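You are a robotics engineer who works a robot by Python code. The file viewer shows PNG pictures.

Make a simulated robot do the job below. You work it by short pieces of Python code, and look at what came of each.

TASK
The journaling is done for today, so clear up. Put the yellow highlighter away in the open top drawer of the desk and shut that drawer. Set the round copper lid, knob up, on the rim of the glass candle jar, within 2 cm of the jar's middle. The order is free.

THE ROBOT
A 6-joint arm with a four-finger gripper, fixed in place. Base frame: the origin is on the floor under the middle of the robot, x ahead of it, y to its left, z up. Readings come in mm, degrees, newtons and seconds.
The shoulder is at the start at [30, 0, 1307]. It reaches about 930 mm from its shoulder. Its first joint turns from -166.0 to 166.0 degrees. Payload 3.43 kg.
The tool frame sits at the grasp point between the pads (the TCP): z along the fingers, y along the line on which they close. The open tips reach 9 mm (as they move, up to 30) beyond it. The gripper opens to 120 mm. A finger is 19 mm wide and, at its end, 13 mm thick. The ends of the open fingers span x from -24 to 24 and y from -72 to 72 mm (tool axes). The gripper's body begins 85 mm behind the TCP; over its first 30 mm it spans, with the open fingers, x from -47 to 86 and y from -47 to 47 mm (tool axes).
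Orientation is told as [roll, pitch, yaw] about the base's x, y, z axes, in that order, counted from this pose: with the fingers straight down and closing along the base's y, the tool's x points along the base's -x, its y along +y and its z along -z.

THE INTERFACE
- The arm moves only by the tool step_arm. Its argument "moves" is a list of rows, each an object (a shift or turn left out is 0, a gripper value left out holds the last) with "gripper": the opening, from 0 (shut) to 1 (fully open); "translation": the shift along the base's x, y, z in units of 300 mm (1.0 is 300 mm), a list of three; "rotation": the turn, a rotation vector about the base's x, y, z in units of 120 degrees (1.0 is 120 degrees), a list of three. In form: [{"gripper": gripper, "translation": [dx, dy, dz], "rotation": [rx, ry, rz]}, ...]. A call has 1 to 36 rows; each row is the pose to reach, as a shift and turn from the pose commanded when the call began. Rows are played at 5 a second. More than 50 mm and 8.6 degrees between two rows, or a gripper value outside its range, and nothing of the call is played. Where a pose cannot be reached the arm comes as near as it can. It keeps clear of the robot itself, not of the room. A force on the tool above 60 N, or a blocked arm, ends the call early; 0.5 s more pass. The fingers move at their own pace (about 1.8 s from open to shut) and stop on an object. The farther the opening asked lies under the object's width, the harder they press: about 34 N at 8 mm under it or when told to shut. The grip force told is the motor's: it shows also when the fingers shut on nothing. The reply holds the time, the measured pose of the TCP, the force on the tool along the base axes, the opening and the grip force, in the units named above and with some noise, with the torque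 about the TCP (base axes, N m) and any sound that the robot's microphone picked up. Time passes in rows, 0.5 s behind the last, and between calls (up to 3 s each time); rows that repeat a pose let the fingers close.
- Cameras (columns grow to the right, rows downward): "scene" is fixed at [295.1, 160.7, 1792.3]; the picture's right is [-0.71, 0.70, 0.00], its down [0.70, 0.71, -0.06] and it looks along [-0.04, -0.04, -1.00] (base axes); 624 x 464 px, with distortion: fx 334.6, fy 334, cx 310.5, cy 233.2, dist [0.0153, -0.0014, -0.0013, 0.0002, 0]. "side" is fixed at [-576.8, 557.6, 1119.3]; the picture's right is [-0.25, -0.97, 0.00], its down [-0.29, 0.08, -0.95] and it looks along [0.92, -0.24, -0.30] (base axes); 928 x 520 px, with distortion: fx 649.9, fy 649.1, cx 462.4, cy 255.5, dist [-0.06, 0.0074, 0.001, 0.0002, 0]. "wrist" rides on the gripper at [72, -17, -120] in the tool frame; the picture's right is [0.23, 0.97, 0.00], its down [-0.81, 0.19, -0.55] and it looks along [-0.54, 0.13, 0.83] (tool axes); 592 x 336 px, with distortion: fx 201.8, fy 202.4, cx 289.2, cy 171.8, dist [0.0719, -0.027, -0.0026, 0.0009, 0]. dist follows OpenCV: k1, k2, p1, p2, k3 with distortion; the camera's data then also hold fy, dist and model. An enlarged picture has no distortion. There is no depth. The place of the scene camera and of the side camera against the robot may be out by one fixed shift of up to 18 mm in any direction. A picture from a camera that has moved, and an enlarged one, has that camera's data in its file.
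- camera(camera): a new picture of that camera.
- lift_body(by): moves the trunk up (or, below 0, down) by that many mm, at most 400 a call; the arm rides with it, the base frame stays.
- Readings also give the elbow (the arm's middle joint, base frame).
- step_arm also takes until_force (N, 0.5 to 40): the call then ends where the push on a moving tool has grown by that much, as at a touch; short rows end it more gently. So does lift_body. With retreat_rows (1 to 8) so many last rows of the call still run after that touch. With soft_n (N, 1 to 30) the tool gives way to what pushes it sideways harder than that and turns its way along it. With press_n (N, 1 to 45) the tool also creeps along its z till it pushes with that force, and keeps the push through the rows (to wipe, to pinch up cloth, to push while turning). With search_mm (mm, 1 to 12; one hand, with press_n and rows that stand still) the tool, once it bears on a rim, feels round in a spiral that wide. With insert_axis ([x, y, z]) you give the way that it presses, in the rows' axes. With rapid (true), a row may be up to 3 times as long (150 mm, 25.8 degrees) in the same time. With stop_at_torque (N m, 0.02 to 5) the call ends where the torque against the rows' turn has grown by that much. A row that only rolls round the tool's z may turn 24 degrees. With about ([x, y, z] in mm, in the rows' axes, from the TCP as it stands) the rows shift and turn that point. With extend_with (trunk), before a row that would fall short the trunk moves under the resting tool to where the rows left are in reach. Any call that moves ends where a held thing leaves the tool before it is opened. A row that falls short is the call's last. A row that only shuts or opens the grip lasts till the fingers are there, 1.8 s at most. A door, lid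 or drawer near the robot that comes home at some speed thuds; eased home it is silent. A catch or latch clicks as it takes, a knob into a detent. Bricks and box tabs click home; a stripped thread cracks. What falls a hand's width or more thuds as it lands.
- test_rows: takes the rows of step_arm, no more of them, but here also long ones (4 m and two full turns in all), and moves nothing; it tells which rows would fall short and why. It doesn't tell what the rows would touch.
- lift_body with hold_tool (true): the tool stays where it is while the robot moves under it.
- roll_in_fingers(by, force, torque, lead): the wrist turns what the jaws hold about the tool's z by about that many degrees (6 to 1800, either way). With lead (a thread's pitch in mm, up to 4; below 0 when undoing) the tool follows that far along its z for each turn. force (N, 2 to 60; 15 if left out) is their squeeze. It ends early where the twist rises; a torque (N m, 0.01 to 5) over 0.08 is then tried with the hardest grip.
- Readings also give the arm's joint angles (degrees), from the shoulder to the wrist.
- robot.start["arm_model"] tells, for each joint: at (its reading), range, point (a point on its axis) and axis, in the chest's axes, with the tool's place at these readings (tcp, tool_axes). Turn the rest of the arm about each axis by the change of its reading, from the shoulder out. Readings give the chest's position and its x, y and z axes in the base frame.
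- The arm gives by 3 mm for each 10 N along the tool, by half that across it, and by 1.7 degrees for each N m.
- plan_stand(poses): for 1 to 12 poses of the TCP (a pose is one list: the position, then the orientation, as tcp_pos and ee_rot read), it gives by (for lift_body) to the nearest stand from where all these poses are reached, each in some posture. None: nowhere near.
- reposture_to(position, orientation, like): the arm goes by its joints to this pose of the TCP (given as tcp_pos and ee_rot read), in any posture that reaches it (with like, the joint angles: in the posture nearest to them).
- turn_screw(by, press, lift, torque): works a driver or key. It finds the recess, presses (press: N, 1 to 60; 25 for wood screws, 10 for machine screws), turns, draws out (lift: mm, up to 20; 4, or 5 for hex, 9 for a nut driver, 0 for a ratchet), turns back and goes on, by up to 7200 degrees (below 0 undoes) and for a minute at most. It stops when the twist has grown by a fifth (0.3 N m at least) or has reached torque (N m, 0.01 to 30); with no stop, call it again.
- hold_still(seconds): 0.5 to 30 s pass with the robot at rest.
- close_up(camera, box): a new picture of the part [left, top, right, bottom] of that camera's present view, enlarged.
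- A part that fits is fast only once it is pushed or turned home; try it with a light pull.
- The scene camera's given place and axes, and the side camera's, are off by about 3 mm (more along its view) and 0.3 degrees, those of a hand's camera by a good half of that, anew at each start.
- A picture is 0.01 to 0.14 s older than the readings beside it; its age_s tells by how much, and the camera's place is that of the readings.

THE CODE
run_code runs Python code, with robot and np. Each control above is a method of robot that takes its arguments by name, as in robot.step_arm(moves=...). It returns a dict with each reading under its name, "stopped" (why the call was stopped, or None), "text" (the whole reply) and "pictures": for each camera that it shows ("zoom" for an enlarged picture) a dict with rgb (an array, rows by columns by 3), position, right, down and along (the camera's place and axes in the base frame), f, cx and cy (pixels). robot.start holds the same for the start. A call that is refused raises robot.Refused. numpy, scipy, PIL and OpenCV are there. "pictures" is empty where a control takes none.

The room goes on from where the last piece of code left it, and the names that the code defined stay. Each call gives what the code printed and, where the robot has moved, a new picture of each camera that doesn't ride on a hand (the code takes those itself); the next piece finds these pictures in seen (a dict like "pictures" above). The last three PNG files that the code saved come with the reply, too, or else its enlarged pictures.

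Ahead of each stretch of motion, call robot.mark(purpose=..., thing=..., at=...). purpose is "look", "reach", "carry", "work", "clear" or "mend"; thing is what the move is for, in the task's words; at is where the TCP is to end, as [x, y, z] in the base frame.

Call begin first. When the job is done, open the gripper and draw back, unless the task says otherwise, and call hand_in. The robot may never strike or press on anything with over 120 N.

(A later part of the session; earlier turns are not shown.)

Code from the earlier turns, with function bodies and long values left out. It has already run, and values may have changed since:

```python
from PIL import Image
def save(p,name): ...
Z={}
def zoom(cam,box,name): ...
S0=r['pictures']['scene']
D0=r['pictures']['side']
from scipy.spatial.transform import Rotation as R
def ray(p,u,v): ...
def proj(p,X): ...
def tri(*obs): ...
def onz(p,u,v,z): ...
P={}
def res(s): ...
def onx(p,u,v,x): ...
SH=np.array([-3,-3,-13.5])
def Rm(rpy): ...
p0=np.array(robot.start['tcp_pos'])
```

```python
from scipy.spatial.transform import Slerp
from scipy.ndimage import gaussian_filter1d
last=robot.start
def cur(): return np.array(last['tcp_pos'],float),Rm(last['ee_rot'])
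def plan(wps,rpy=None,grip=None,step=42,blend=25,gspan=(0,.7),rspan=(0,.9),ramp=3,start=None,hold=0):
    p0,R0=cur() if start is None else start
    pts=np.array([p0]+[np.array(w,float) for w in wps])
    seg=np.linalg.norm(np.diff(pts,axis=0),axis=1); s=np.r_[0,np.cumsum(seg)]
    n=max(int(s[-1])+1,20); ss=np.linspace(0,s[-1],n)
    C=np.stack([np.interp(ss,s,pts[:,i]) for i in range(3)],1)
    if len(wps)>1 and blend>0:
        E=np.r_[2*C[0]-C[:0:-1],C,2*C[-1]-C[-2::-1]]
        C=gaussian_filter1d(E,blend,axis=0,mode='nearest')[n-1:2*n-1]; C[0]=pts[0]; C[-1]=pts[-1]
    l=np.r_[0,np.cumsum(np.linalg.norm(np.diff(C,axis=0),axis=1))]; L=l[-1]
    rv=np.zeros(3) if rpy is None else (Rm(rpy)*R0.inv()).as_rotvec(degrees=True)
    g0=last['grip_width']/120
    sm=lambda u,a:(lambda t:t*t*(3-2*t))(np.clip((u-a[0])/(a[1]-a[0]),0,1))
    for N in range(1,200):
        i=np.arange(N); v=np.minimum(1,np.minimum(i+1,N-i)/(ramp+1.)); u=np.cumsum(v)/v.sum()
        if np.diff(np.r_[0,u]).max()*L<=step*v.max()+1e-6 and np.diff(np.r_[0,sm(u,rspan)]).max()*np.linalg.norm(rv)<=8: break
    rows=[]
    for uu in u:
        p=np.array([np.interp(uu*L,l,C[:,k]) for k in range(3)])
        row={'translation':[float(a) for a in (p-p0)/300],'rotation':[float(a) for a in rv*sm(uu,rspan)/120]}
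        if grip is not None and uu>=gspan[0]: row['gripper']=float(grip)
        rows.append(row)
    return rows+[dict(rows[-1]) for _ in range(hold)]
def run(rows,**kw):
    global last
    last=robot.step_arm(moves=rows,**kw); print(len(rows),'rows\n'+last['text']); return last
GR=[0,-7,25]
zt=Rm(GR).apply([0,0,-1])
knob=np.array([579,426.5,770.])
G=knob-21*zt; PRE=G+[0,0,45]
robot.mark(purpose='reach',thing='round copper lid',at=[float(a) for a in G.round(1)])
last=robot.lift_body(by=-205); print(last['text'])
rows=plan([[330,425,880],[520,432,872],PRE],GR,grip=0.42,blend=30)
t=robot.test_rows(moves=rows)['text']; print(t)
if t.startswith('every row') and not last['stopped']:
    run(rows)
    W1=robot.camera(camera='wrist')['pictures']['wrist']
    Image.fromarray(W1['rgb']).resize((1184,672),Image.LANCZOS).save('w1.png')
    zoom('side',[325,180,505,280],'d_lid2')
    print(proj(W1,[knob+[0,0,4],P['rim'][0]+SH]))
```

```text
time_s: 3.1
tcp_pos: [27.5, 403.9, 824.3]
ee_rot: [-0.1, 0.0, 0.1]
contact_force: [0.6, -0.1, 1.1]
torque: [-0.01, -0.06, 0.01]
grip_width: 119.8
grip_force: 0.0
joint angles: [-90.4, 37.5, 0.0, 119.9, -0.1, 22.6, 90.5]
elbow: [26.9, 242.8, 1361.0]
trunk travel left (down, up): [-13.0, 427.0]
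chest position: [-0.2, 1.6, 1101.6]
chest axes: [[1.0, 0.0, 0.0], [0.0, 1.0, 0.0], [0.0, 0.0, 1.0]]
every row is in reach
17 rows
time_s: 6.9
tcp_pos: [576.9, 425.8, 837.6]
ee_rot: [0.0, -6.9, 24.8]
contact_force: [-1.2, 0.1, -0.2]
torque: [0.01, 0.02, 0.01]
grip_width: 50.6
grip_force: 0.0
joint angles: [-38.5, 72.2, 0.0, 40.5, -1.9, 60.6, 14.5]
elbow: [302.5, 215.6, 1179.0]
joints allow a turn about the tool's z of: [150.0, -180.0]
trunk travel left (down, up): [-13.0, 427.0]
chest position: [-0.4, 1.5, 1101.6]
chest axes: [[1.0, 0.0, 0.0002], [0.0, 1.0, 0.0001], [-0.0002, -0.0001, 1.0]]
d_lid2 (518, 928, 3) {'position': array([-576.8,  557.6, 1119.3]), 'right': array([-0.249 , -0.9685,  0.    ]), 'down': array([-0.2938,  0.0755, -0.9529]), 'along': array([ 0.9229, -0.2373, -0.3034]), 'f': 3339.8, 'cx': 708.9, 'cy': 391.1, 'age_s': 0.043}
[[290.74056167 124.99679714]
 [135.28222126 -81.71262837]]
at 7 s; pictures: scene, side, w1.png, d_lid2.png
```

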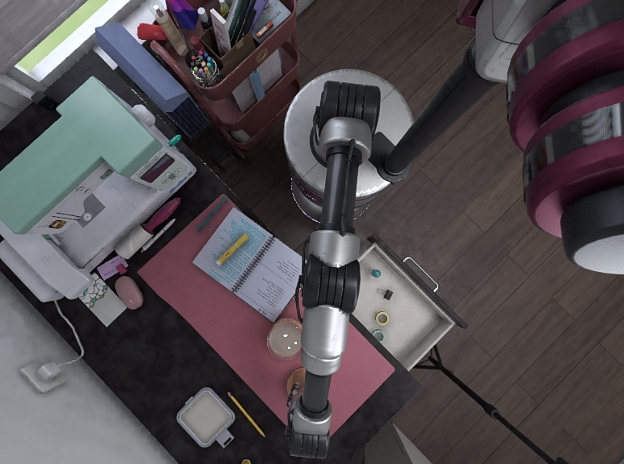

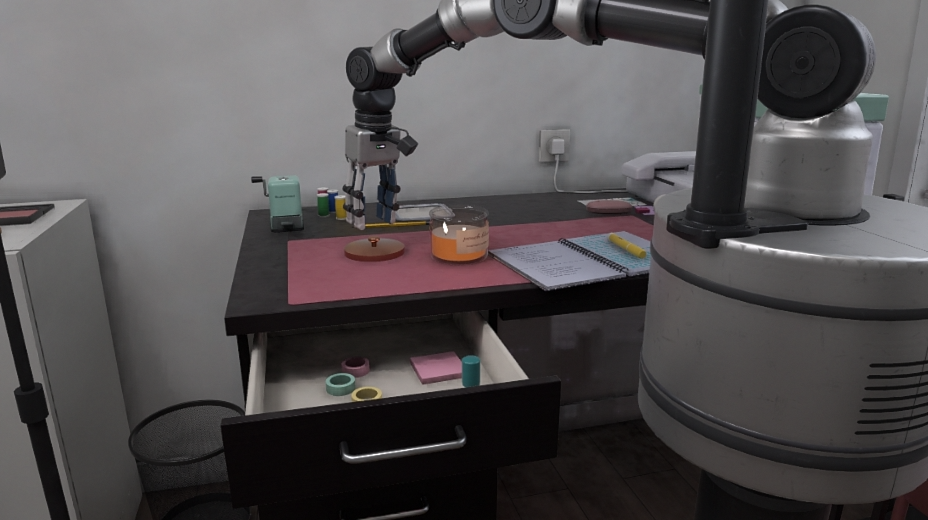

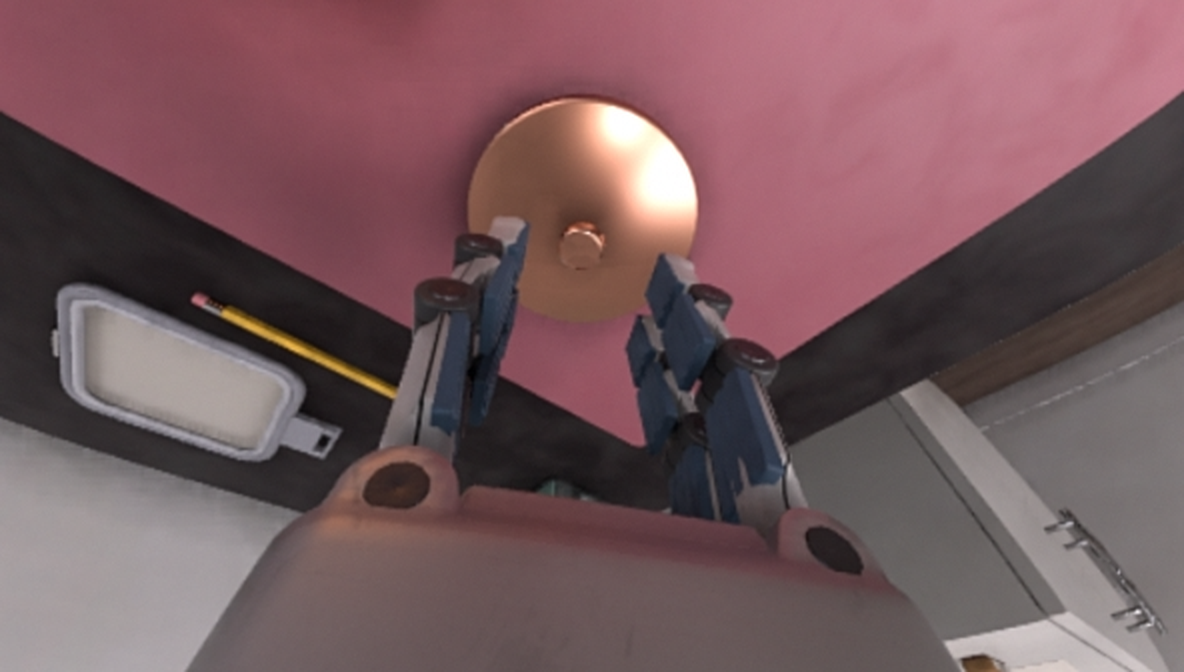

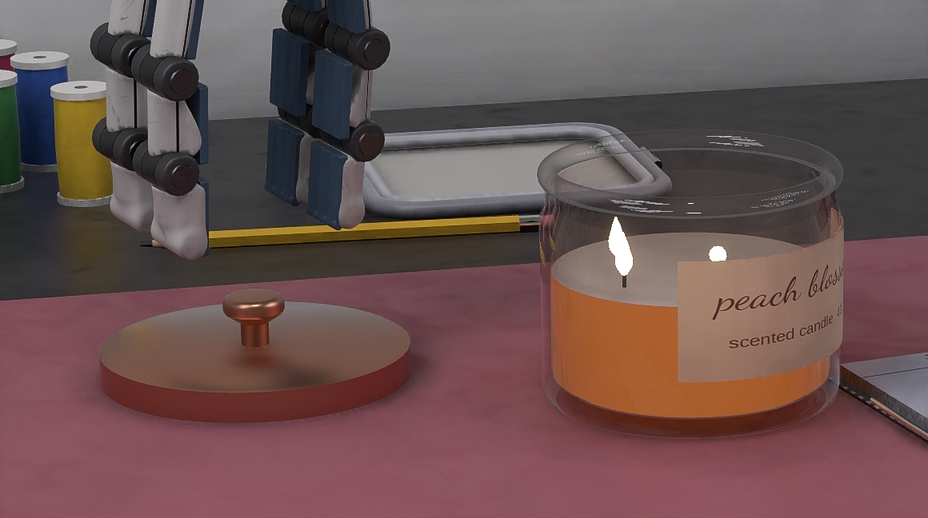

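```python
from PIL import ImageDraw
T0=np.diag([-1.,1,-1])
def tool(pts):
    p,Rr=cur(); return p+Rr.apply(np.atleast_2d(pts)@T0)
p=zoom('side',[335,205,415,265],'d_tip')
pts=np.array([[x,y,29.5] for y in(-25.3,25.3) for x in(-24,-5,5,24)])
uv=proj(p,tool(pts)-SH); print(np.c_[pts,uv.round(),tool(pts).round(1)])
im=Image.fromarray(p['rgb']);d=ImageDraw.Draw(im)
for u,v in uv:d.ellipse([u-2,v-2,u+2,v+2],fill=(0,255,0))
im.save('d_tip.png')
p=zoom('wrist',[220,40,370,180],'w_tip')
im=Image.fromarray(p['rgb']).resize((1184,670),Image.LANCZOS);d=ImageDraw.Draw(im)
a=np.linspace(0,2*np.pi,40)
for u,v in proj(p,np.r_[tool(pts),[knob+[0,0,4]],np.c_[579+56*np.cos(a),426.5+56*np.sin(a),754.5+0*a]])*2+.5:d.ellipse([u-2,v-2,u+2,v+2],fill=(0,255,0))
im.save('w_tip.png')
```

```text
d_tip (518, 928, 3) {'position': array([-576.8,  557.6, 1119.3]), 'right': array([-0.249 , -0.9685,  0.    ]), 'down': array([-0.2938,  0.0755, -0.9529]), 'along': array([ 0.9229, -0.2373, -0.3034]), 'f': 5586.6, 'cx': 1216.6, 'cy': 436.4, 'age_s': 0.043}
[[-24.  -25.3  29.5 481.   70.  612.4 414.3 811.2]
 [ -5.  -25.3  29.5 528.   97.  595.2 406.4 808.9]
 [  5.  -25.3  29.5 553.  111.  586.2 402.2 807.7]
 [ 24.  -25.3  29.5 602.  139.  569.1 394.3 805.4]
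 [-24.   25.3  29.5 279.  106.  591.1 460.2 811.2]
 [ -5.   25.3  29.5 325.  134.  574.  452.3 808.9]
 [  5.   25.3  29.5 349.  149.  565.  448.2 807.7]
 [ 24.   25.3  29.5 397.  177.  547.9 440.3 805.4]]
w_tip (335, 592, 3) {'position': array([505.3, 373.3, 948.8]), 'right': array([-0.616 ,  0.7873, -0.0284]), 'down': array([0.5884, 0.4837, 0.6479]), 'along': array([ 0.5238,  0.3824, -0.7612]), 'f': 497.0, 'cx': 282.1, 'cy': 314.2, 'age_s': 0.044}
at 7 s; pictures: d_tip.png, w_tip.png
```

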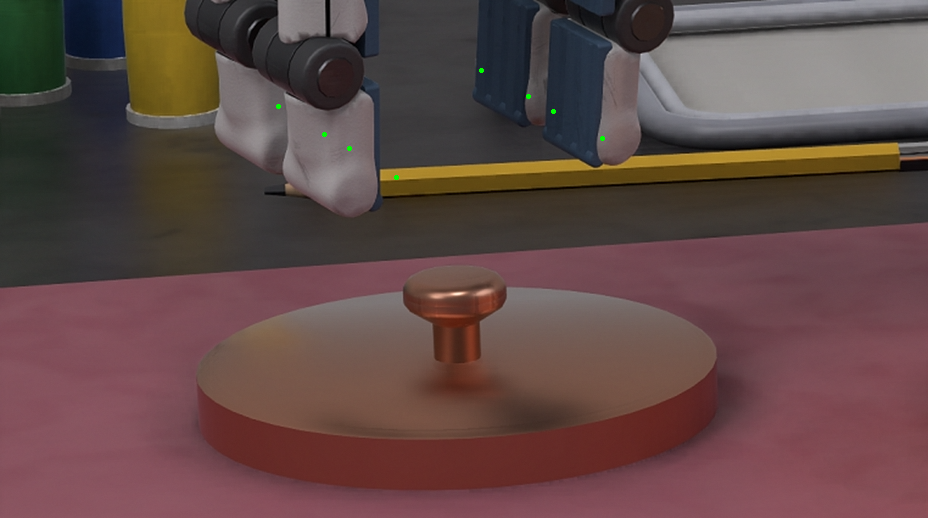

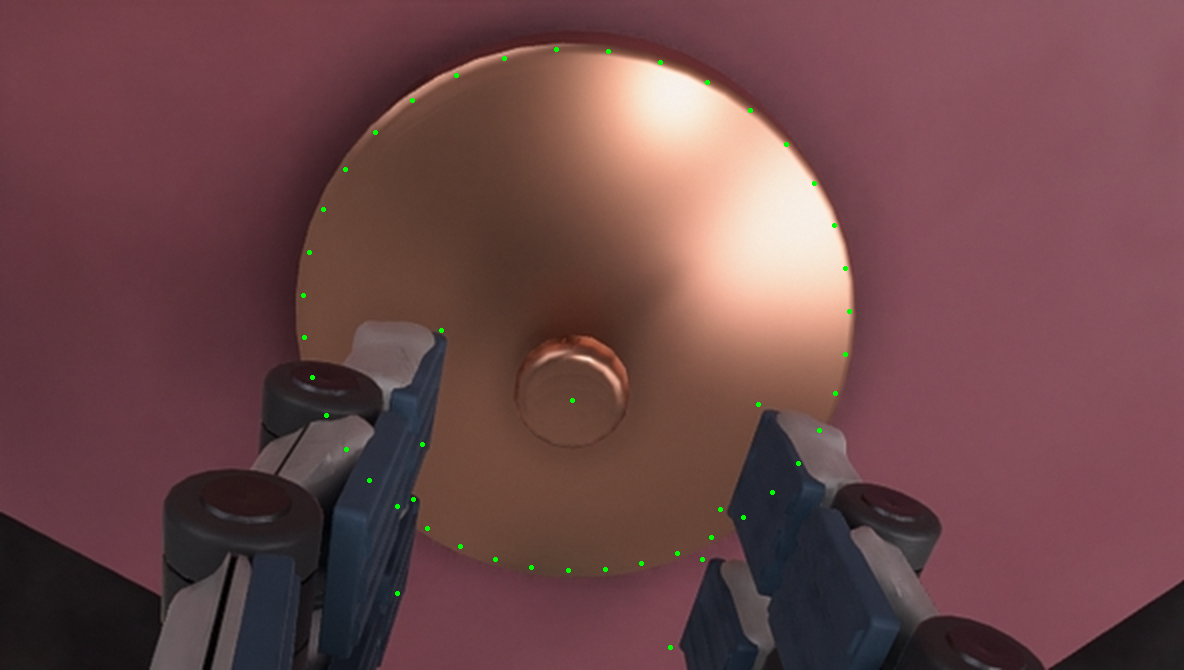

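```python
kt=onz(Z['w_tip'],(572-.5)/2,(399-.5)/2,780.5); print(kt, kt-P['knobtop'][0])
knob=kt-[0,0,3.5]; G=knob-21.3*zt; print(G)
robot.mark(purpose='reach',thing='round copper lid',at=[float(a) for a in G.round(1)])
run(plan([G],GR,step=12,ramp=1),until_force=5)
if not last['stopped']:
    run([{'gripper':0.1}])
zoom('side',[335,205,415,265],'d_tip2')
zoom('wrist',[200,60,400,240],'w_tip2')
```

```text
[576.1 424.3 780.5] [-5.7 -5.2 -7.3]
[573.74739083 423.20296033 798.14123303]
5 rows
time_s: 8.9
tcp_pos: [574.3, 423.7, 796.2]
ee_rot: [0.0, -7.0, 24.8]
contact_force: [-0.3, 0.5, 0.4]
torque: [0.01, 0.0, 0.01]
grip_width: 50.6
grip_force: 0.0
joint angles: [-38.6, 75.4, 0.0, 41.2, -2.0, 56.7, 14.8]
elbow: [304.9, 220.0, 1153.7]
joints allow a turn about the tool's z of: [150.0, -180.0]
trunk travel left (down, up): [-13.0, 427.0]
chest position: [-0.3, 1.5, 1101.5]
chest axes: [[1.0, 0.0, 0.0001], [0.0, 1.0, 0.0001], [-0.0001, -0.0001, 1.0]]
1 rows
time_s: 10.2
tcp_pos: [574.4, 423.6, 796.1]
ee_rot: [-0.1, -7.0, 25.3]
contact_force: [-0.4, 0.6, 0.5]
mean force: [0.08, 0.09, 0.03]
torque: [-0.04, 0.01, 0.0]
grip_width: 19.2
grip_force: 25.8
joint angles: [-38.5, 75.3, 0.0, 41.2, -2.0, 56.7, 14.2]
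elbow: [305.7, 220.7, 1155.1]
joints allow a turn about the tool's z of: [150.0, -180.0]
trunk travel left (down, up): [-13.0, 427.0]
chest position: [-0.2, 1.6, 1101.5]
chest axes: [[1.0, 0.0, 0.0], [0.0, 1.0, 0.0], [0.0, 0.0, 1.0]]
d_tip2 (518, 928, 3) {'position': array([-576.8,  557.6, 1119.3]), 'right': array([-0.249 , -0.9685,  0.    ]), 'down': array([-0.2938,  0.0755, -0.9529]), 'along': array([ 0.9229, -0.2373, -0.3034]), 'f': 5586.6, 'cx': 1216.6, 'cy': 436.4, 'age_s': 0.024}
w_tip2 (335, 592, 3) {'position': array([502.7, 371.5, 906.4]), 'right': array([-0.6235,  0.7813, -0.029 ]), 'down': array([0.5834, 0.4897, 0.6479]), 'along': array([ 0.5205,  0.3871, -0.7611]), 'f': 382.5, 'cx': 276.5, 'cy': 206.3, 'age_s': 0.024}
at 10 s; pictures: scene, side, d_tip2.png, w_tip2.png
```

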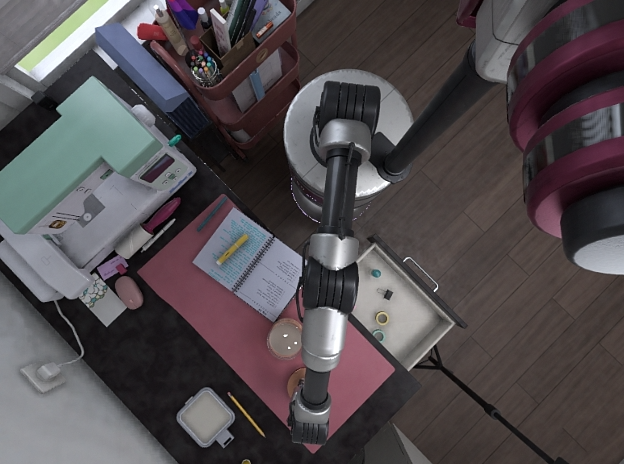

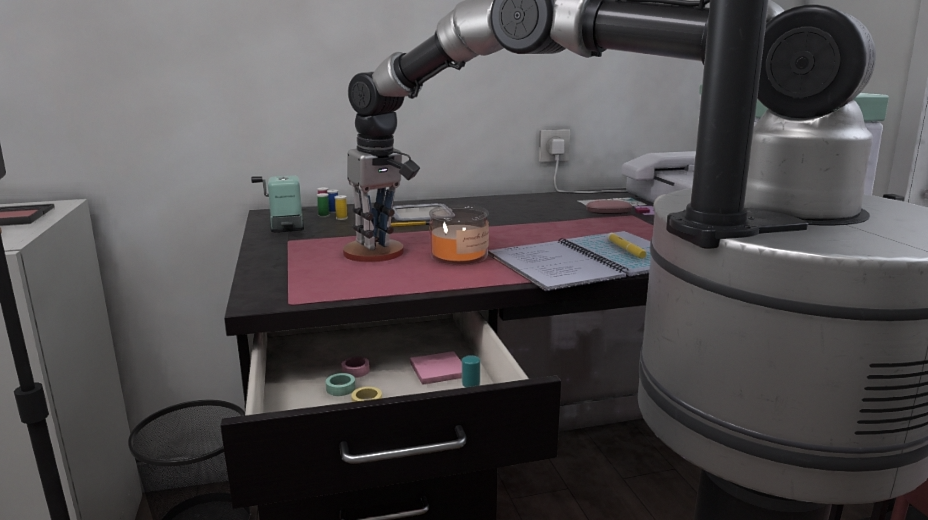

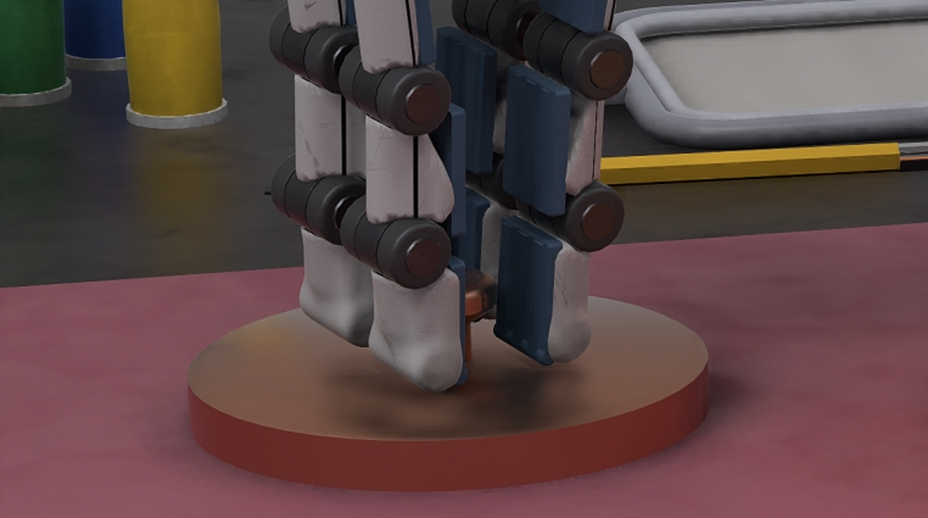

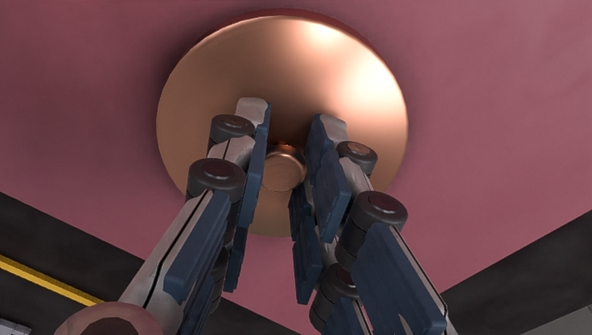

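```python
Gp=cur()[0].copy()
a=np.linspace(0,2*np.pi,48)
def overlay(p,pts,name,crop=None,sc=2):
    im=Image.fromarray(p['rgb'])
    if crop is None: crop=(0,0)+im.size
    im=im.crop(crop); im=im.resize((im.size[0]*sc,im.size[1]*sc),Image.LANCZOS); d=ImageDraw.Draw(im)
    for u,v in (proj(p,pts)-crop[:2]+.5)*sc-.5: d.ellipse([u-1.5,v-1.5,u+1.5,v+1.5],fill=(0,255,0))
    im.save(name)
circ=lambda c,r:np.c_[c[0]+r*np.cos(a),c[1]+r*np.sin(a),c[2]+0*a]
rim=tri((Z['s_lid'],250.5,154),(Z['d_lid'],676.5,140));print(rim)
overlay(Z['s_lid'],circ(rim[0],53),'o1.png',(150,35,360,250),4)
overlay(Z['d_lid'],circ(rim[0],53),'o2.png',(480,60,880,440),2)
```

```text
(array([516.8, 284.5, 840.2]), [1.5, 1.5])
at 10 s; pictures: o1.png, o2.png
```

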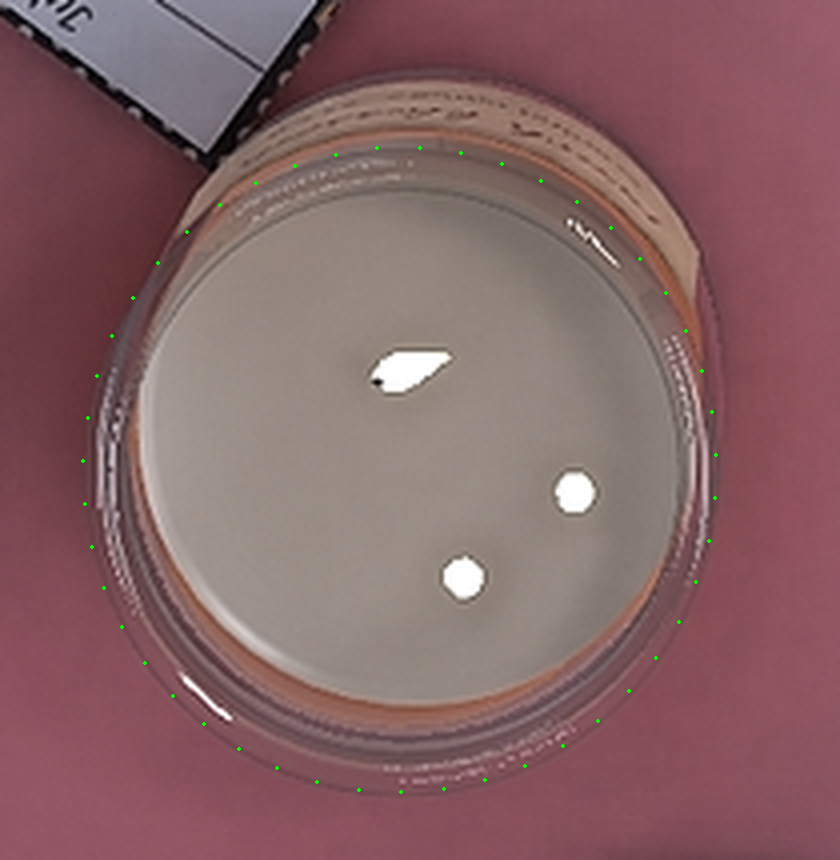

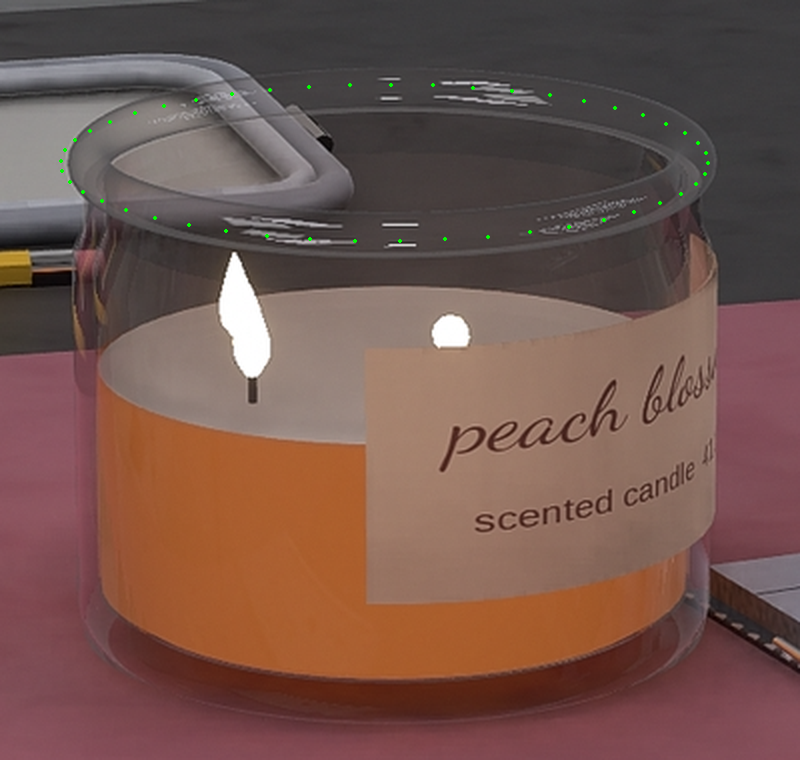

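```python
D=np.array([-66,-147.3,0])
robot.mark(purpose='carry',thing='round copper lid',at=[float(x) for x in (Gp+D+[0,0,86]).round(1)])
rows=plan([Gp+[-2,-2,70],Gp+D*0.15+[0,0,122],Gp+D*0.85+[0,0,120],Gp+D+[0,0,102]],GR,step=30,blend=14)
t=robot.test_rows(moves=rows)['text']; print(t)
print((np.array([r['translation'] for r in rows])*300).round())
if t.startswith('every row'):
    run(rows)
    zoom('side',[410,170,510,270],'d_hov')
    zoom('wrist',[180,20,400,220],'w_hov')
    zoom('scene',[245,305,335,395],'s_hov')
```

```text
every row is in reach
[[  -0.   -0.    7.]
 [  -1.   -1.   22.]
 [  -1.   -1.   44.]
 [  -3.   -4.   73.]
 [  -7.  -14.  100.]
 [ -14.  -32.  120.]
 [ -26.  -58.  121.]
 [ -38.  -85.  121.]
 [ -50. -111.  120.]
 [ -58. -131.  114.]
 [ -64. -142.  106.]
 [ -66. -147.  102.]]
12 rows
time_s: 13.1
tcp_pos: [508.2, 275.6, 898.0]
ee_rot: [0.1, -7.1, 24.8]
contact_force: [0.8, -0.9, -0.7]
torque: [-0.02, -0.02, -0.02]
grip_width: 19.2
grip_force: 25.5
joint angles: [-30.3, 41.0, 0.0, 92.9, -1.1, 39.0, 6.3]
elbow: [256.1, 130.0, 1342.7]
joints allow a turn about the tool's z of: [160.0, -180.0]
trunk travel left (down, up): [-13.0, 427.0]
chest position: [-0.1, 1.7, 1101.5]
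chest axes: [[1.0, 0.0, -0.0001], [0.0, 1.0, -0.0001], [0.0001, 0.0001, 1.0]]
d_hov (518, 928, 3) {'position': array([-576.8,  557.6, 1119.3]), 'right': array([-0.249 , -0.9685,  0.    ]), 'down': array([-0.2938,  0.0755, -0.9529]), 'along': array([ 0.9229, -0.2373, -0.3034]), 'f': 3359.5, 'cx': 476.2, 'cy': 443.1, 'age_s': 0.026}
w_hov (335, 592, 3) {'position': array([ 435.2,  225. , 1009.9]), 'right': array([-0.6157,  0.7875, -0.0305]), 'down': array([0.5864, 0.4836, 0.6498]), 'along': array([ 0.5265,  0.3822, -0.7594]), 'f': 347.9, 'cx': 294.9, 'cy': 251.7, 'age_s': 0.027}
s_hov (458, 624, 3) {'position': array([ 295.1,  160.7, 1792.3]), 'right': array([-0.7125,  0.7017,  0.    ]), 'down': array([ 0.7003,  0.7111, -0.0623]), 'along': array([-0.0437, -0.0444, -0.9981]), 'f': 1705.8, 'cx': 416.3, 'cy': -366.6, 'age_s': 0.021}
at 13 s; pictures: scene, side, d_hov.png, w_hov.png, s_hov.png
```

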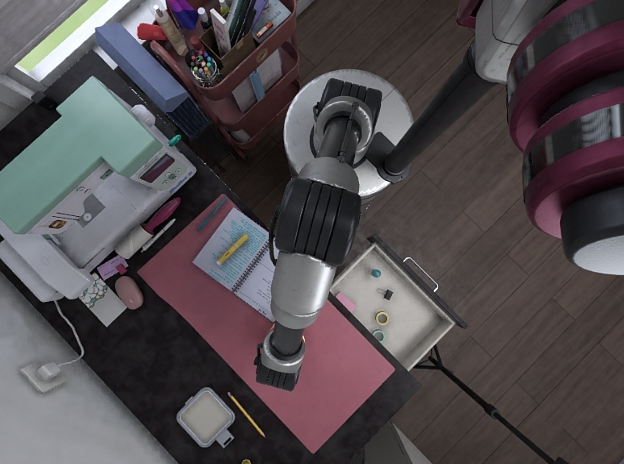

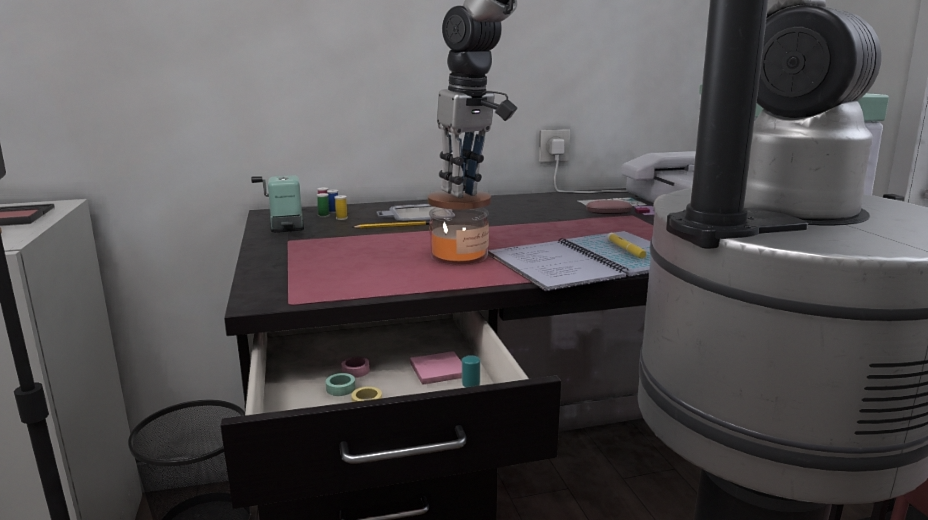

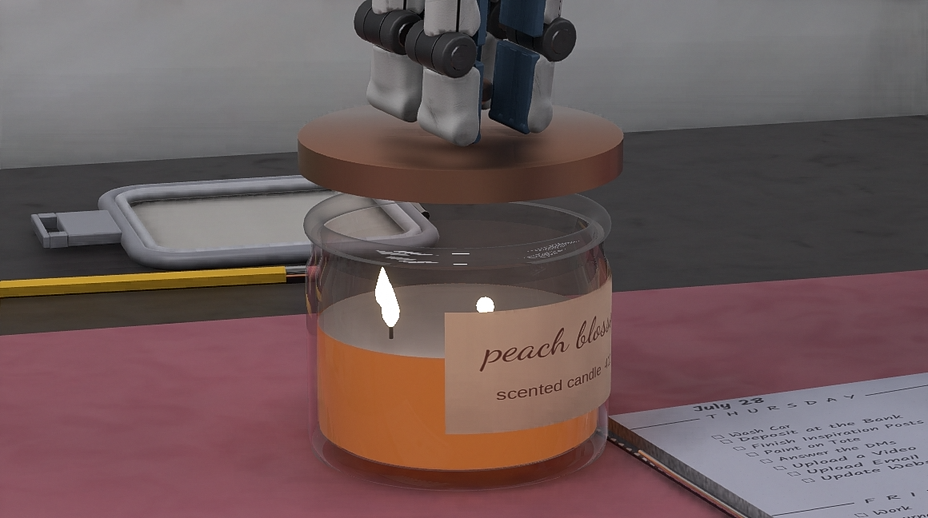

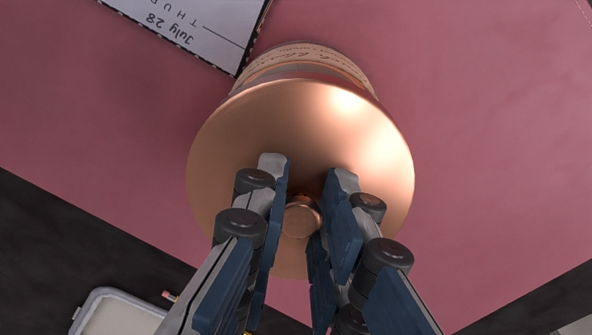

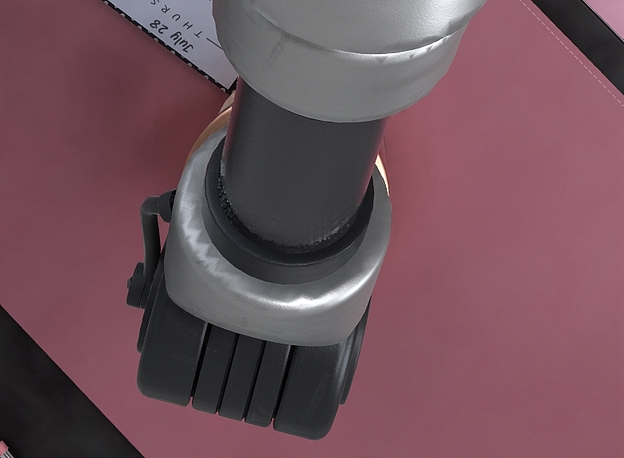

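```python
p=cur()[0]
rows=[{'translation':[0.2/300,min(1,-z/8)*1.0/300,z/300]} for z in (-4,-8.5,-12.5,-15,-16.5,-18,-19.5,-21,-22.5)]
run(rows,until_force=2.5)
zoom('side',[410,170,510,270],'d_set')
```

```text
9 rows
time_s: 15.2
tcp_pos: [507.2, 276.8, 876.8]
ee_rot: [0.1, -7.1, 24.8]
contact_force: [0.0, -0.9, -0.9]
torque: [0.03, 0.0, 0.0]
grip_width: 19.2
grip_force: 26.1
joint angles: [-30.5, 43.3, 0.0, 93.1, -1.2, 36.4, 6.6]
elbow: [260.6, 136.5, 1333.7]
joints allow a turn about the tool's z of: [160.0, -180.0]
trunk travel left (down, up): [-13.0, 427.0]
chest position: [-0.1, 1.7, 1101.5]
chest axes: [[1.0, 0.0, -0.0001], [0.0, 1.0, -0.0001], [0.0001, 0.0001, 1.0]]
d_set (518, 928, 3) {'position': array([-576.8,  557.6, 1119.3]), 'right': array([-0.249 , -0.9685,  0.    ]), 'down': array([-0.2938,  0.0755, -0.9529]), 'along': array([ 0.9229, -0.2373, -0.3034]), 'f': 3359.5, 'cx': 476.2, 'cy': 443.1, 'age_s': 0.02}
at 15 s; pictures: scene, side, d_set.png
```

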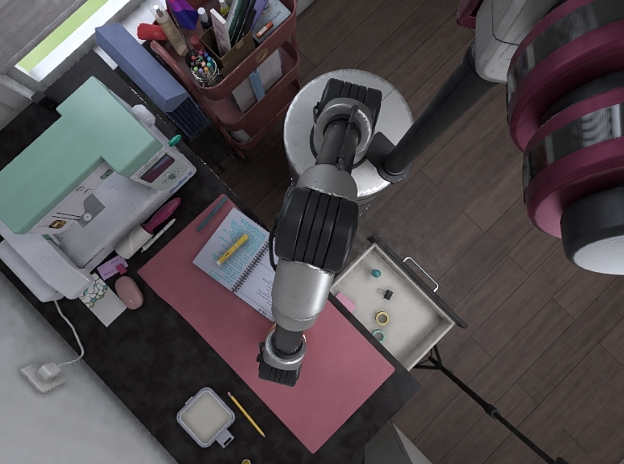

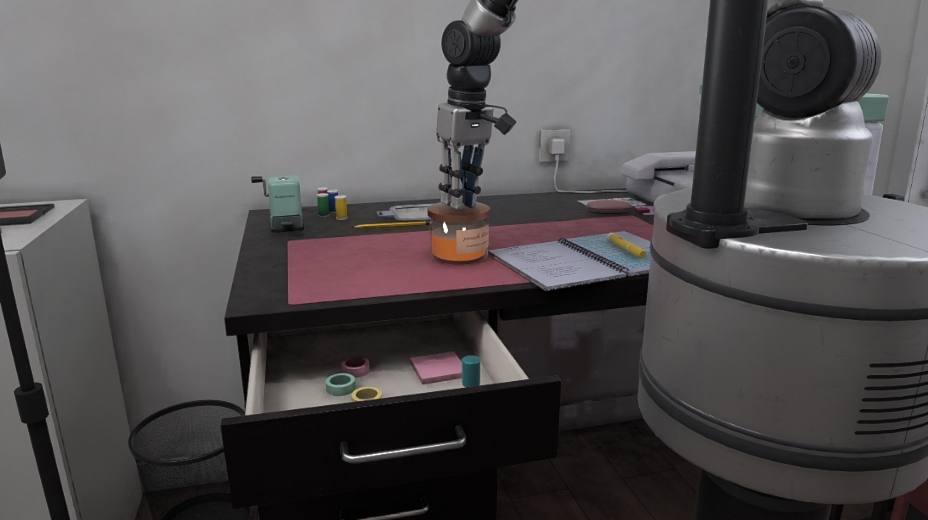

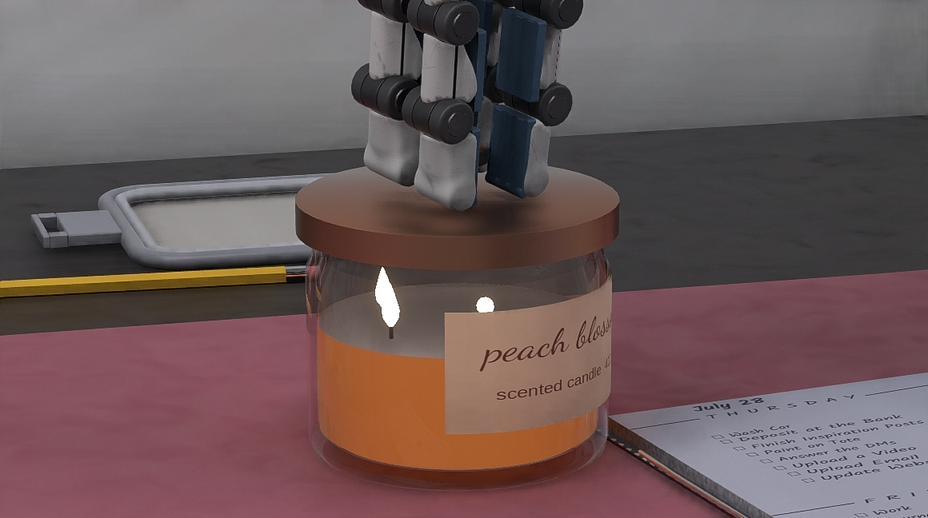

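```python
rows=[{'translation':[0,0,z/300]} for z in (-1.5,-3,-4.2,-5.4,-6.6,-7.8,-9,-10)]
run(rows,until_force=2.5)
zoom('side',[410,170,510,270],'d_set')
```

```text
8 rows
time_s: 16.9
tcp_pos: [507.3, 277.4, 870.8]
ee_rot: [0.1, -7.1, 24.8]
contact_force: [-0.3, 0.9, 0.8]
torque: [0.01, -0.01, 0.04]
grip_width: 19.2
grip_force: 25.9
joint angles: [-30.4, 43.9, 0.0, 93.1, -1.2, 35.8, 6.6]
elbow: [265.0, 135.3, 1330.2]
joints allow a turn about the tool's z of: [160.0, -180.0]
trunk travel left (down, up): [-13.0, 427.0]
chest position: [-0.2, 1.6, 1101.5]
chest axes: [[1.0, 0.0, 0.0], [0.0, 1.0, 0.0], [0.0, 0.0, 1.0]]
stopped in row 6: the force on the tool changed by as much as was asked; the commanded pose now lies on the row's line, as far along as the tool got
d_set (518, 928, 3) {'position': array([-576.8,  557.6, 1119.3]), 'right': array([-0.249 , -0.9685,  0.    ]), 'down': array([-0.2938,  0.0755, -0.9529]), 'along': array([ 0.9229, -0.2373, -0.3034]), 'f': 3359.5, 'cx': 476.2, 'cy': 443.1, 'age_s': 0.042}
at 17 s; pictures: scene, side, d_set.png
```

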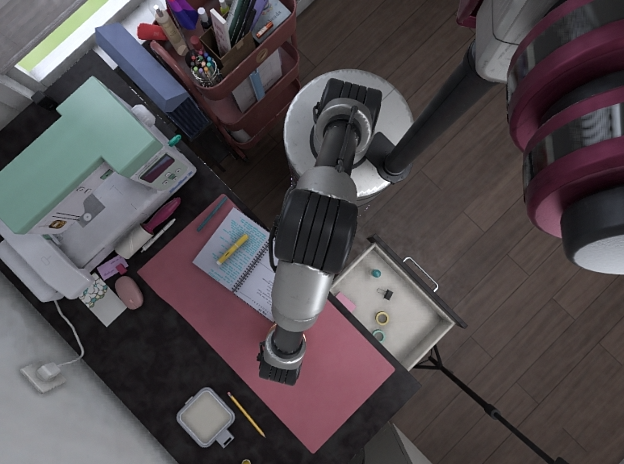

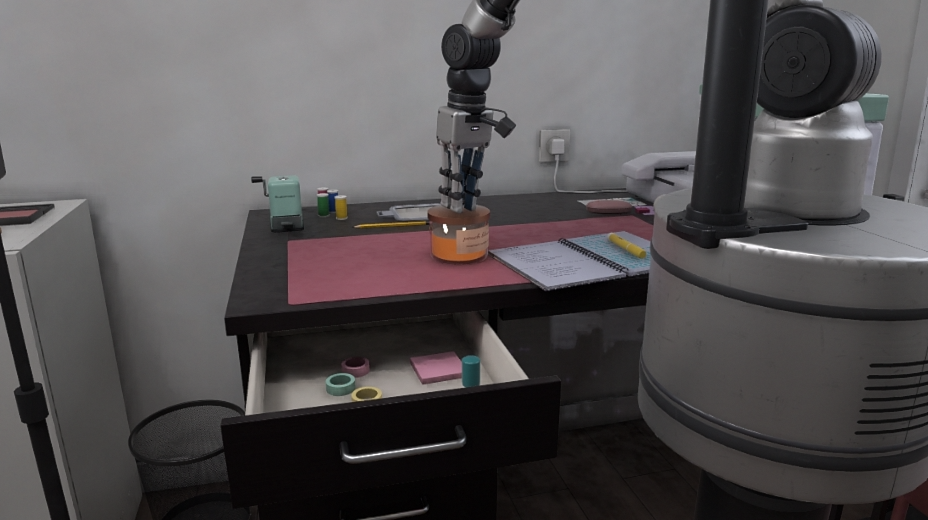

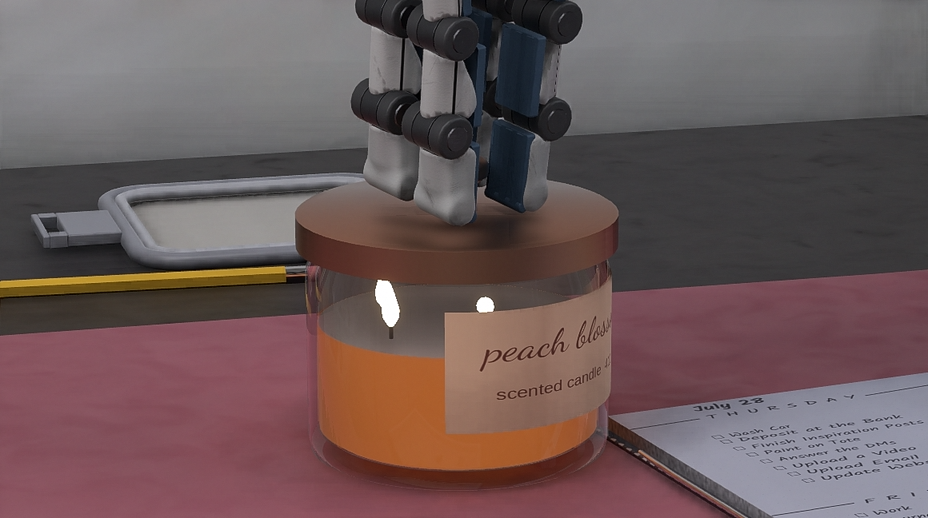

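```python
SH=np.array([-5.5,-5,-8.])
p=cur()[0]
robot.mark(purpose='clear',thing='round copper lid',at=[float(x) for x in p.round(1)])
run([{'gripper':0.44}])
HL=(P['hl_cap'][0]+P['hl_end'][0])/2+SH
robot.mark(purpose='reach',thing='yellow highlighter',at=[float(HL[0]),float(HL[1]),791.])
rows=plan([p+[0,0,58],[485,160,925],[HL[0],HL[1]+8,880],[HL[0],HL[1],832]],[0,0,0],step=40,blend=16,rspan=(0.12,0.9))
t=robot.test_rows(moves=rows)['text']; print(t)
print((np.array([r['translation'] for r in rows])*300).round())
if t.startswith('every row') and last['grip_width']>45:
    run(rows)
    zoom('side',[580,205,660,275],'d_hl2')
    zoom('wrist',[190,20,390,220],'w_hl2')
    zoom('scene',[245,305,335,395],'s_lid2')
```

```text
1 rows
time_s: 17.9
tcp_pos: [508.2, 276.4, 871.2]
ee_rot: [0.1, -7.1, 24.8]
contact_force: [0.2, 0.2, -0.7]
mean force: [-0.13, -0.12, 0.08]
torque: [0.04, 0.04, 0.01]
grip_width: 53.1
grip_force: 0.1
joint angles: [-30.4, 43.8, 0.0, 93.4, -1.2, 35.6, 6.6]
elbow: [262.1, 137.9, 1329.3]
joints allow a turn about the tool's z of: [160.0, -180.0]
trunk travel left (down, up): [-13.0, 427.0]
chest position: [-0.2, 1.6, 1101.5]
chest axes: [[1.0, 0.0, 0.0], [0.0, 1.0, 0.0], [0.0, 0.0, 1.0]]
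every row is in reach
[[  -0.    0.   10.]
 [  -1.    0.   29.]
 [  -3.  -11.   54.]
 [ -10.  -49.   56.]
 [ -18.  -88.   55.]
 [ -25. -126.   51.]
 [ -33. -163.   42.]
 [ -41. -201.   32.]
 [ -49. -238.   22.]
 [ -57. -275.   11.]
 [ -60. -293.  -10.]
 [ -60. -297.  -30.]
 [ -60. -298.  -39.]]
13 rows
time_s: 20.9
tcp_pos: [447.4, -20.1, 831.6]
ee_rot: [0.3, 0.1, 0.1]
contact_force: [0.5, 0.8, 0.1]
torque: [-0.01, 0.05, -0.01]
grip_width: 53.1
grip_force: 0.1
joint angles: [3.0, 37.8, 0.0, 117.1, 0.6, 25.3, -3.7]
elbow: [275.3, -14.6, 1358.3]
joints allow a turn about the tool's z of: [170.0, -170.0]
trunk travel left (down, up): [-13.0, 427.0]
chest position: [0.0, 1.6, 1101.5]
chest axes: [[1.0, 0.0, -0.0002], [0.0, 1.0, 0.0], [0.0002, 0.0, 1.0]]
d_hl2 (518, 928, 3) {'position': array([-576.8,  557.6, 1119.3]), 'right': array([-0.249 , -0.9685,  0.    ]), 'down': array([-0.2938,  0.0755, -0.9529]), 'along': array([ 0.9229, -0.2373, -0.3034]), 'f': 4777.9, 'cx': -699.9, 'cy': 374.5, 'age_s': 0.021}
w_hl2 (335, 592, 3) {'position': array([375.7, -38. , 952.1]), 'right': array([-0.2307,  0.973 ,  0.0034]), 'down': array([0.8112, 0.1903, 0.5529]), 'along': array([ 0.5374,  0.1303, -0.8332]), 'f': 347.9, 'cx': 294.8, 'cy': 251.7, 'age_s': 0.022}
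s_lid2 (458, 624, 3) {'position': array([ 295.1,  160.7, 1792.3]), 'right': array([-0.7125,  0.7017,  0.    ]), 'down': array([ 0.7003,  0.7111, -0.0623]), 'along': array([-0.0437, -0.0444, -0.9981]), 'f': 1705.8, 'cx': 416.3, 'cy': -366.6, 'age_s': 0.016}
at 21 s; pictures: scene, side, d_hl2.png, w_hl2.png, s_lid2.png
```

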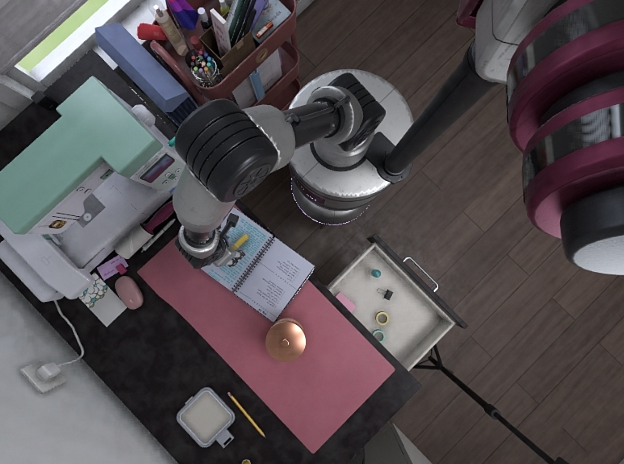

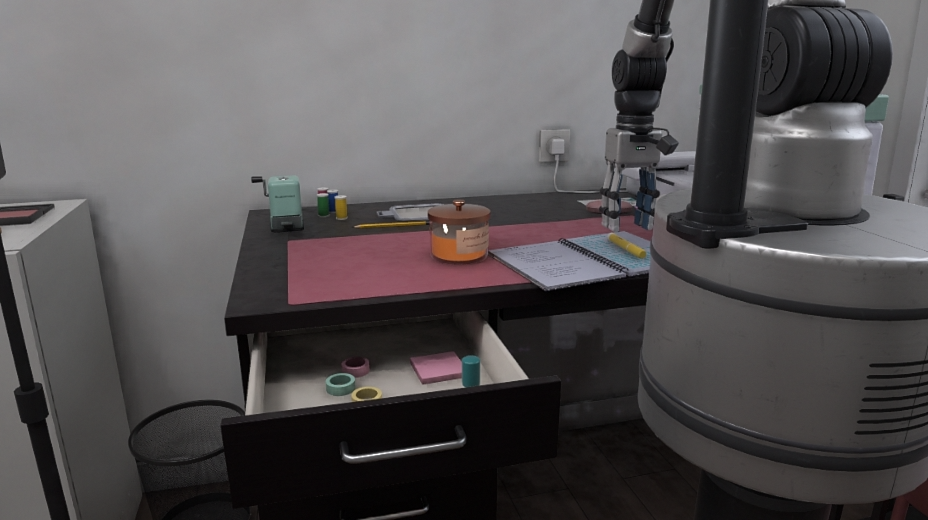

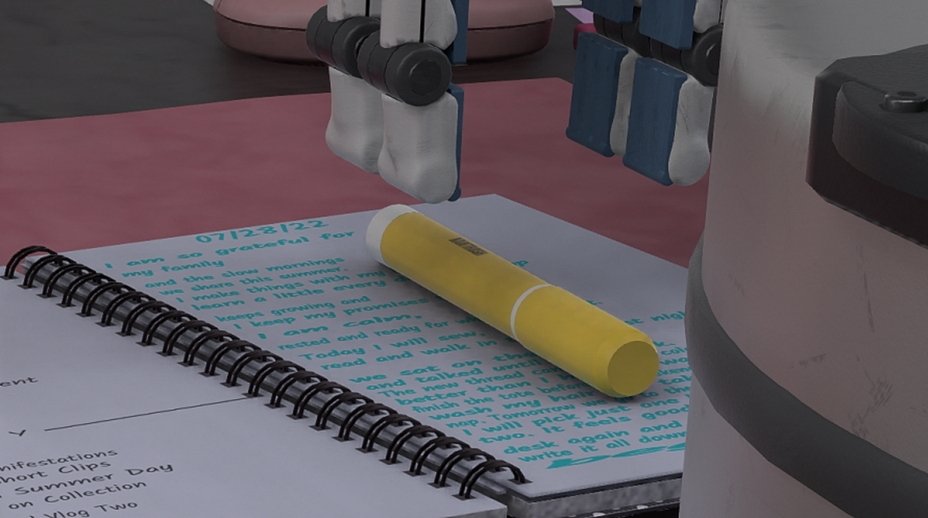

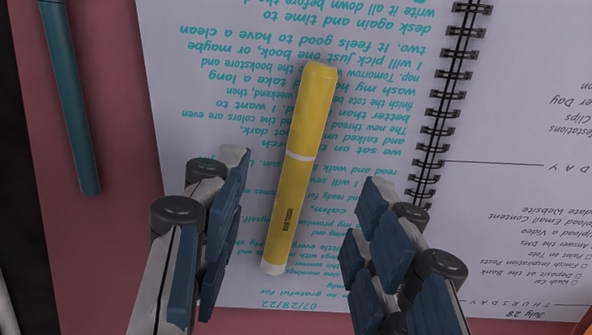

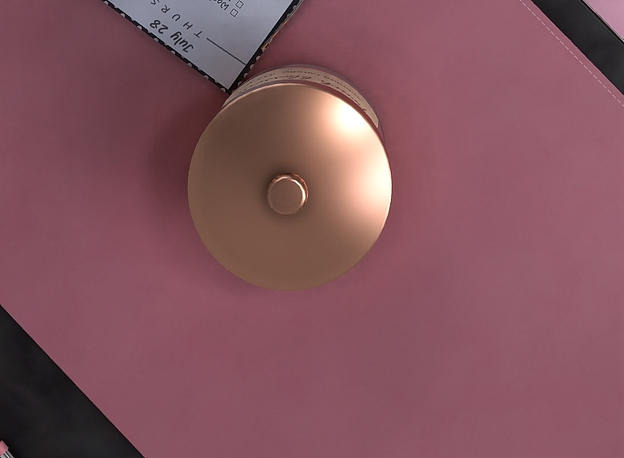

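```python
print('lid centre',onz(Z['s_lid2'],289.5,187,844),'rim',onz(Z['s_lid'],250.5,154,840.2))
for z in (766,768.5,771):
    print(z,onz(Z['w_hl2'],322,63,z),onz(Z['w_hl2'],273,272,z),onz(Z['w_hl2'],286,152,z),onz(Z['w_hl2'],314,157,z))
pts=np.array([[x,y,29.3] for y in(-26.5,26.5) for x in(-24,-5,5,24)])
print(np.c_[pts,proj(Z['d_hl2'],tool(pts)-SH).round()])
print(proj(Z['d_hl2'],[HL-SH,HL-SH-[0,0,10]]))
print(tri((Z['w_hl2'],300,153.5),(dict(Z['d_hl2'],position=Z['d_hl2']['position']+SH),537,312)))
```

```text
lid centre [515.4 285.7 844. ] rim [517.3 285.9 840.2]
766 [388.7 -21.1 766. ] [514.9 -19.3 766. ] [434.  -28.4 766. ] [433.2 -13.  766. ]
768.5 [388.6 -21.3 768.5] [513.  -19.6 768.5] [433.2 -28.5 768.5] [432.4 -13.3 768.5]
771 [388.4 -21.5 771. ] [511.1 -19.8 771. ] [432.4 -28.7 771. ] [431.7 -13.7 771. ]
[[-24.  -26.5  29.3 557.  137. ]
 [ -5.  -26.5  29.3 594.  155. ]
 [  5.  -26.5  29.3 614.  165. ]
 [ 24.  -26.5  29.3 654.  185. ]
 [-24.   26.5  29.3 365.  149. ]
 [ -5.   26.5  29.3 400.  168. ]
 [  5.   26.5  29.3 419.  179. ]
 [ 24.   26.5  29.3 456.  199. ]]
[[502.92113661 297.28777946]
 [499.86474256 335.61488128]]
(array([431.6, -21.7, 769.5]), [0.6, 0.6])
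at 21 s; pictures: none, as the robot has not moved
```

```python
G=np.array([450,-20.7,792.5])
robot.mark(purpose='reach',thing='yellow highlighter',at=[float(x) for x in G])
run(plan([G],[0,0,0.5],step=12,ramp=1,start=(np.array([447.5,-20.8,831.8]),Rm([0.1,0,0]))),until_force=4)
if not last['stopped']:
    run([{'gripper':0.07}])
zoom('side',[580,205,660,275],'d_hl3')
zoom('wrist',[190,40,390,240],'w_hl3')
```

```text
5 rows
time_s: 23.0
tcp_pos: [449.1, -20.7, 792.1]
ee_rot: [0.0, -0.1, 0.5]
contact_force: [0.0, 0.5, -0.2]
torque: [0.04, 0.01, -0.02]
grip_width: 53.1
grip_force: 0.0
joint angles: [2.9, 43.5, 0.0, 115.8, 0.1, 20.5, -3.4]
elbow: [300.6, -14.7, 1333.1]
joints allow a turn about the tool's z of: [170.0, -170.0]
trunk travel left (down, up): [-13.0, 427.0]
chest position: [-0.3, 1.6, 1101.5]
chest axes: [[1.0, 0.0, 0.0001], [0.0, 1.0, 0.0], [-0.0001, 0.0, 1.0]]
1 rows
time_s: 23.9
tcp_pos: [449.0, -20.5, 792.0]
ee_rot: [0.0, -0.1, 0.5]
contact_force: [0.4, 0.2, 0.7]
mean force: [0.11, 0.07, -0.06]
torque: [0.02, -0.01, -0.01]
grip_width: 16.9
grip_force: 27.1
joint angles: [2.9, 43.5, 0.0, 115.9, 0.1, 20.5, -3.4]
elbow: [300.6, -14.7, 1333.1]
joints allow a turn about the tool's z of: [170.0, -170.0]
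trunk travel left (down, up): [-13.0, 427.0]
chest position: [-0.2, 1.6, 1101.5]
chest axes: [[1.0, 0.0, 0.0], [0.0, 1.0, 0.0], [0.0, 0.0, 1.0]]
d_hl3 (518, 928, 3) {'position': array([-576.8,  557.6, 1119.3]), 'right': array([-0.249 , -0.9685,  0.    ]), 'down': array([-0.2938,  0.0755, -0.9529]), 'along': array([ 0.9229, -0.2373, -0.3034]), 'f': 4777.9, 'cx': -699.9, 'cy': 374.5, 'age_s': 0.043}
w_hl3 (335, 592, 3) {'position': array([378. , -39.1, 914.1]), 'right': array([-0.2366,  0.9716, -0.0012]), 'down': array([0.8083, 0.1975, 0.5546]), 'along': array([ 0.5391,  0.1302, -0.8321]), 'f': 345.6, 'cx': 294.8, 'cy': 218.7, 'age_s': 0.044}
at 24 s; pictures: scene, side, d_hl3.png, w_hl3.png
```

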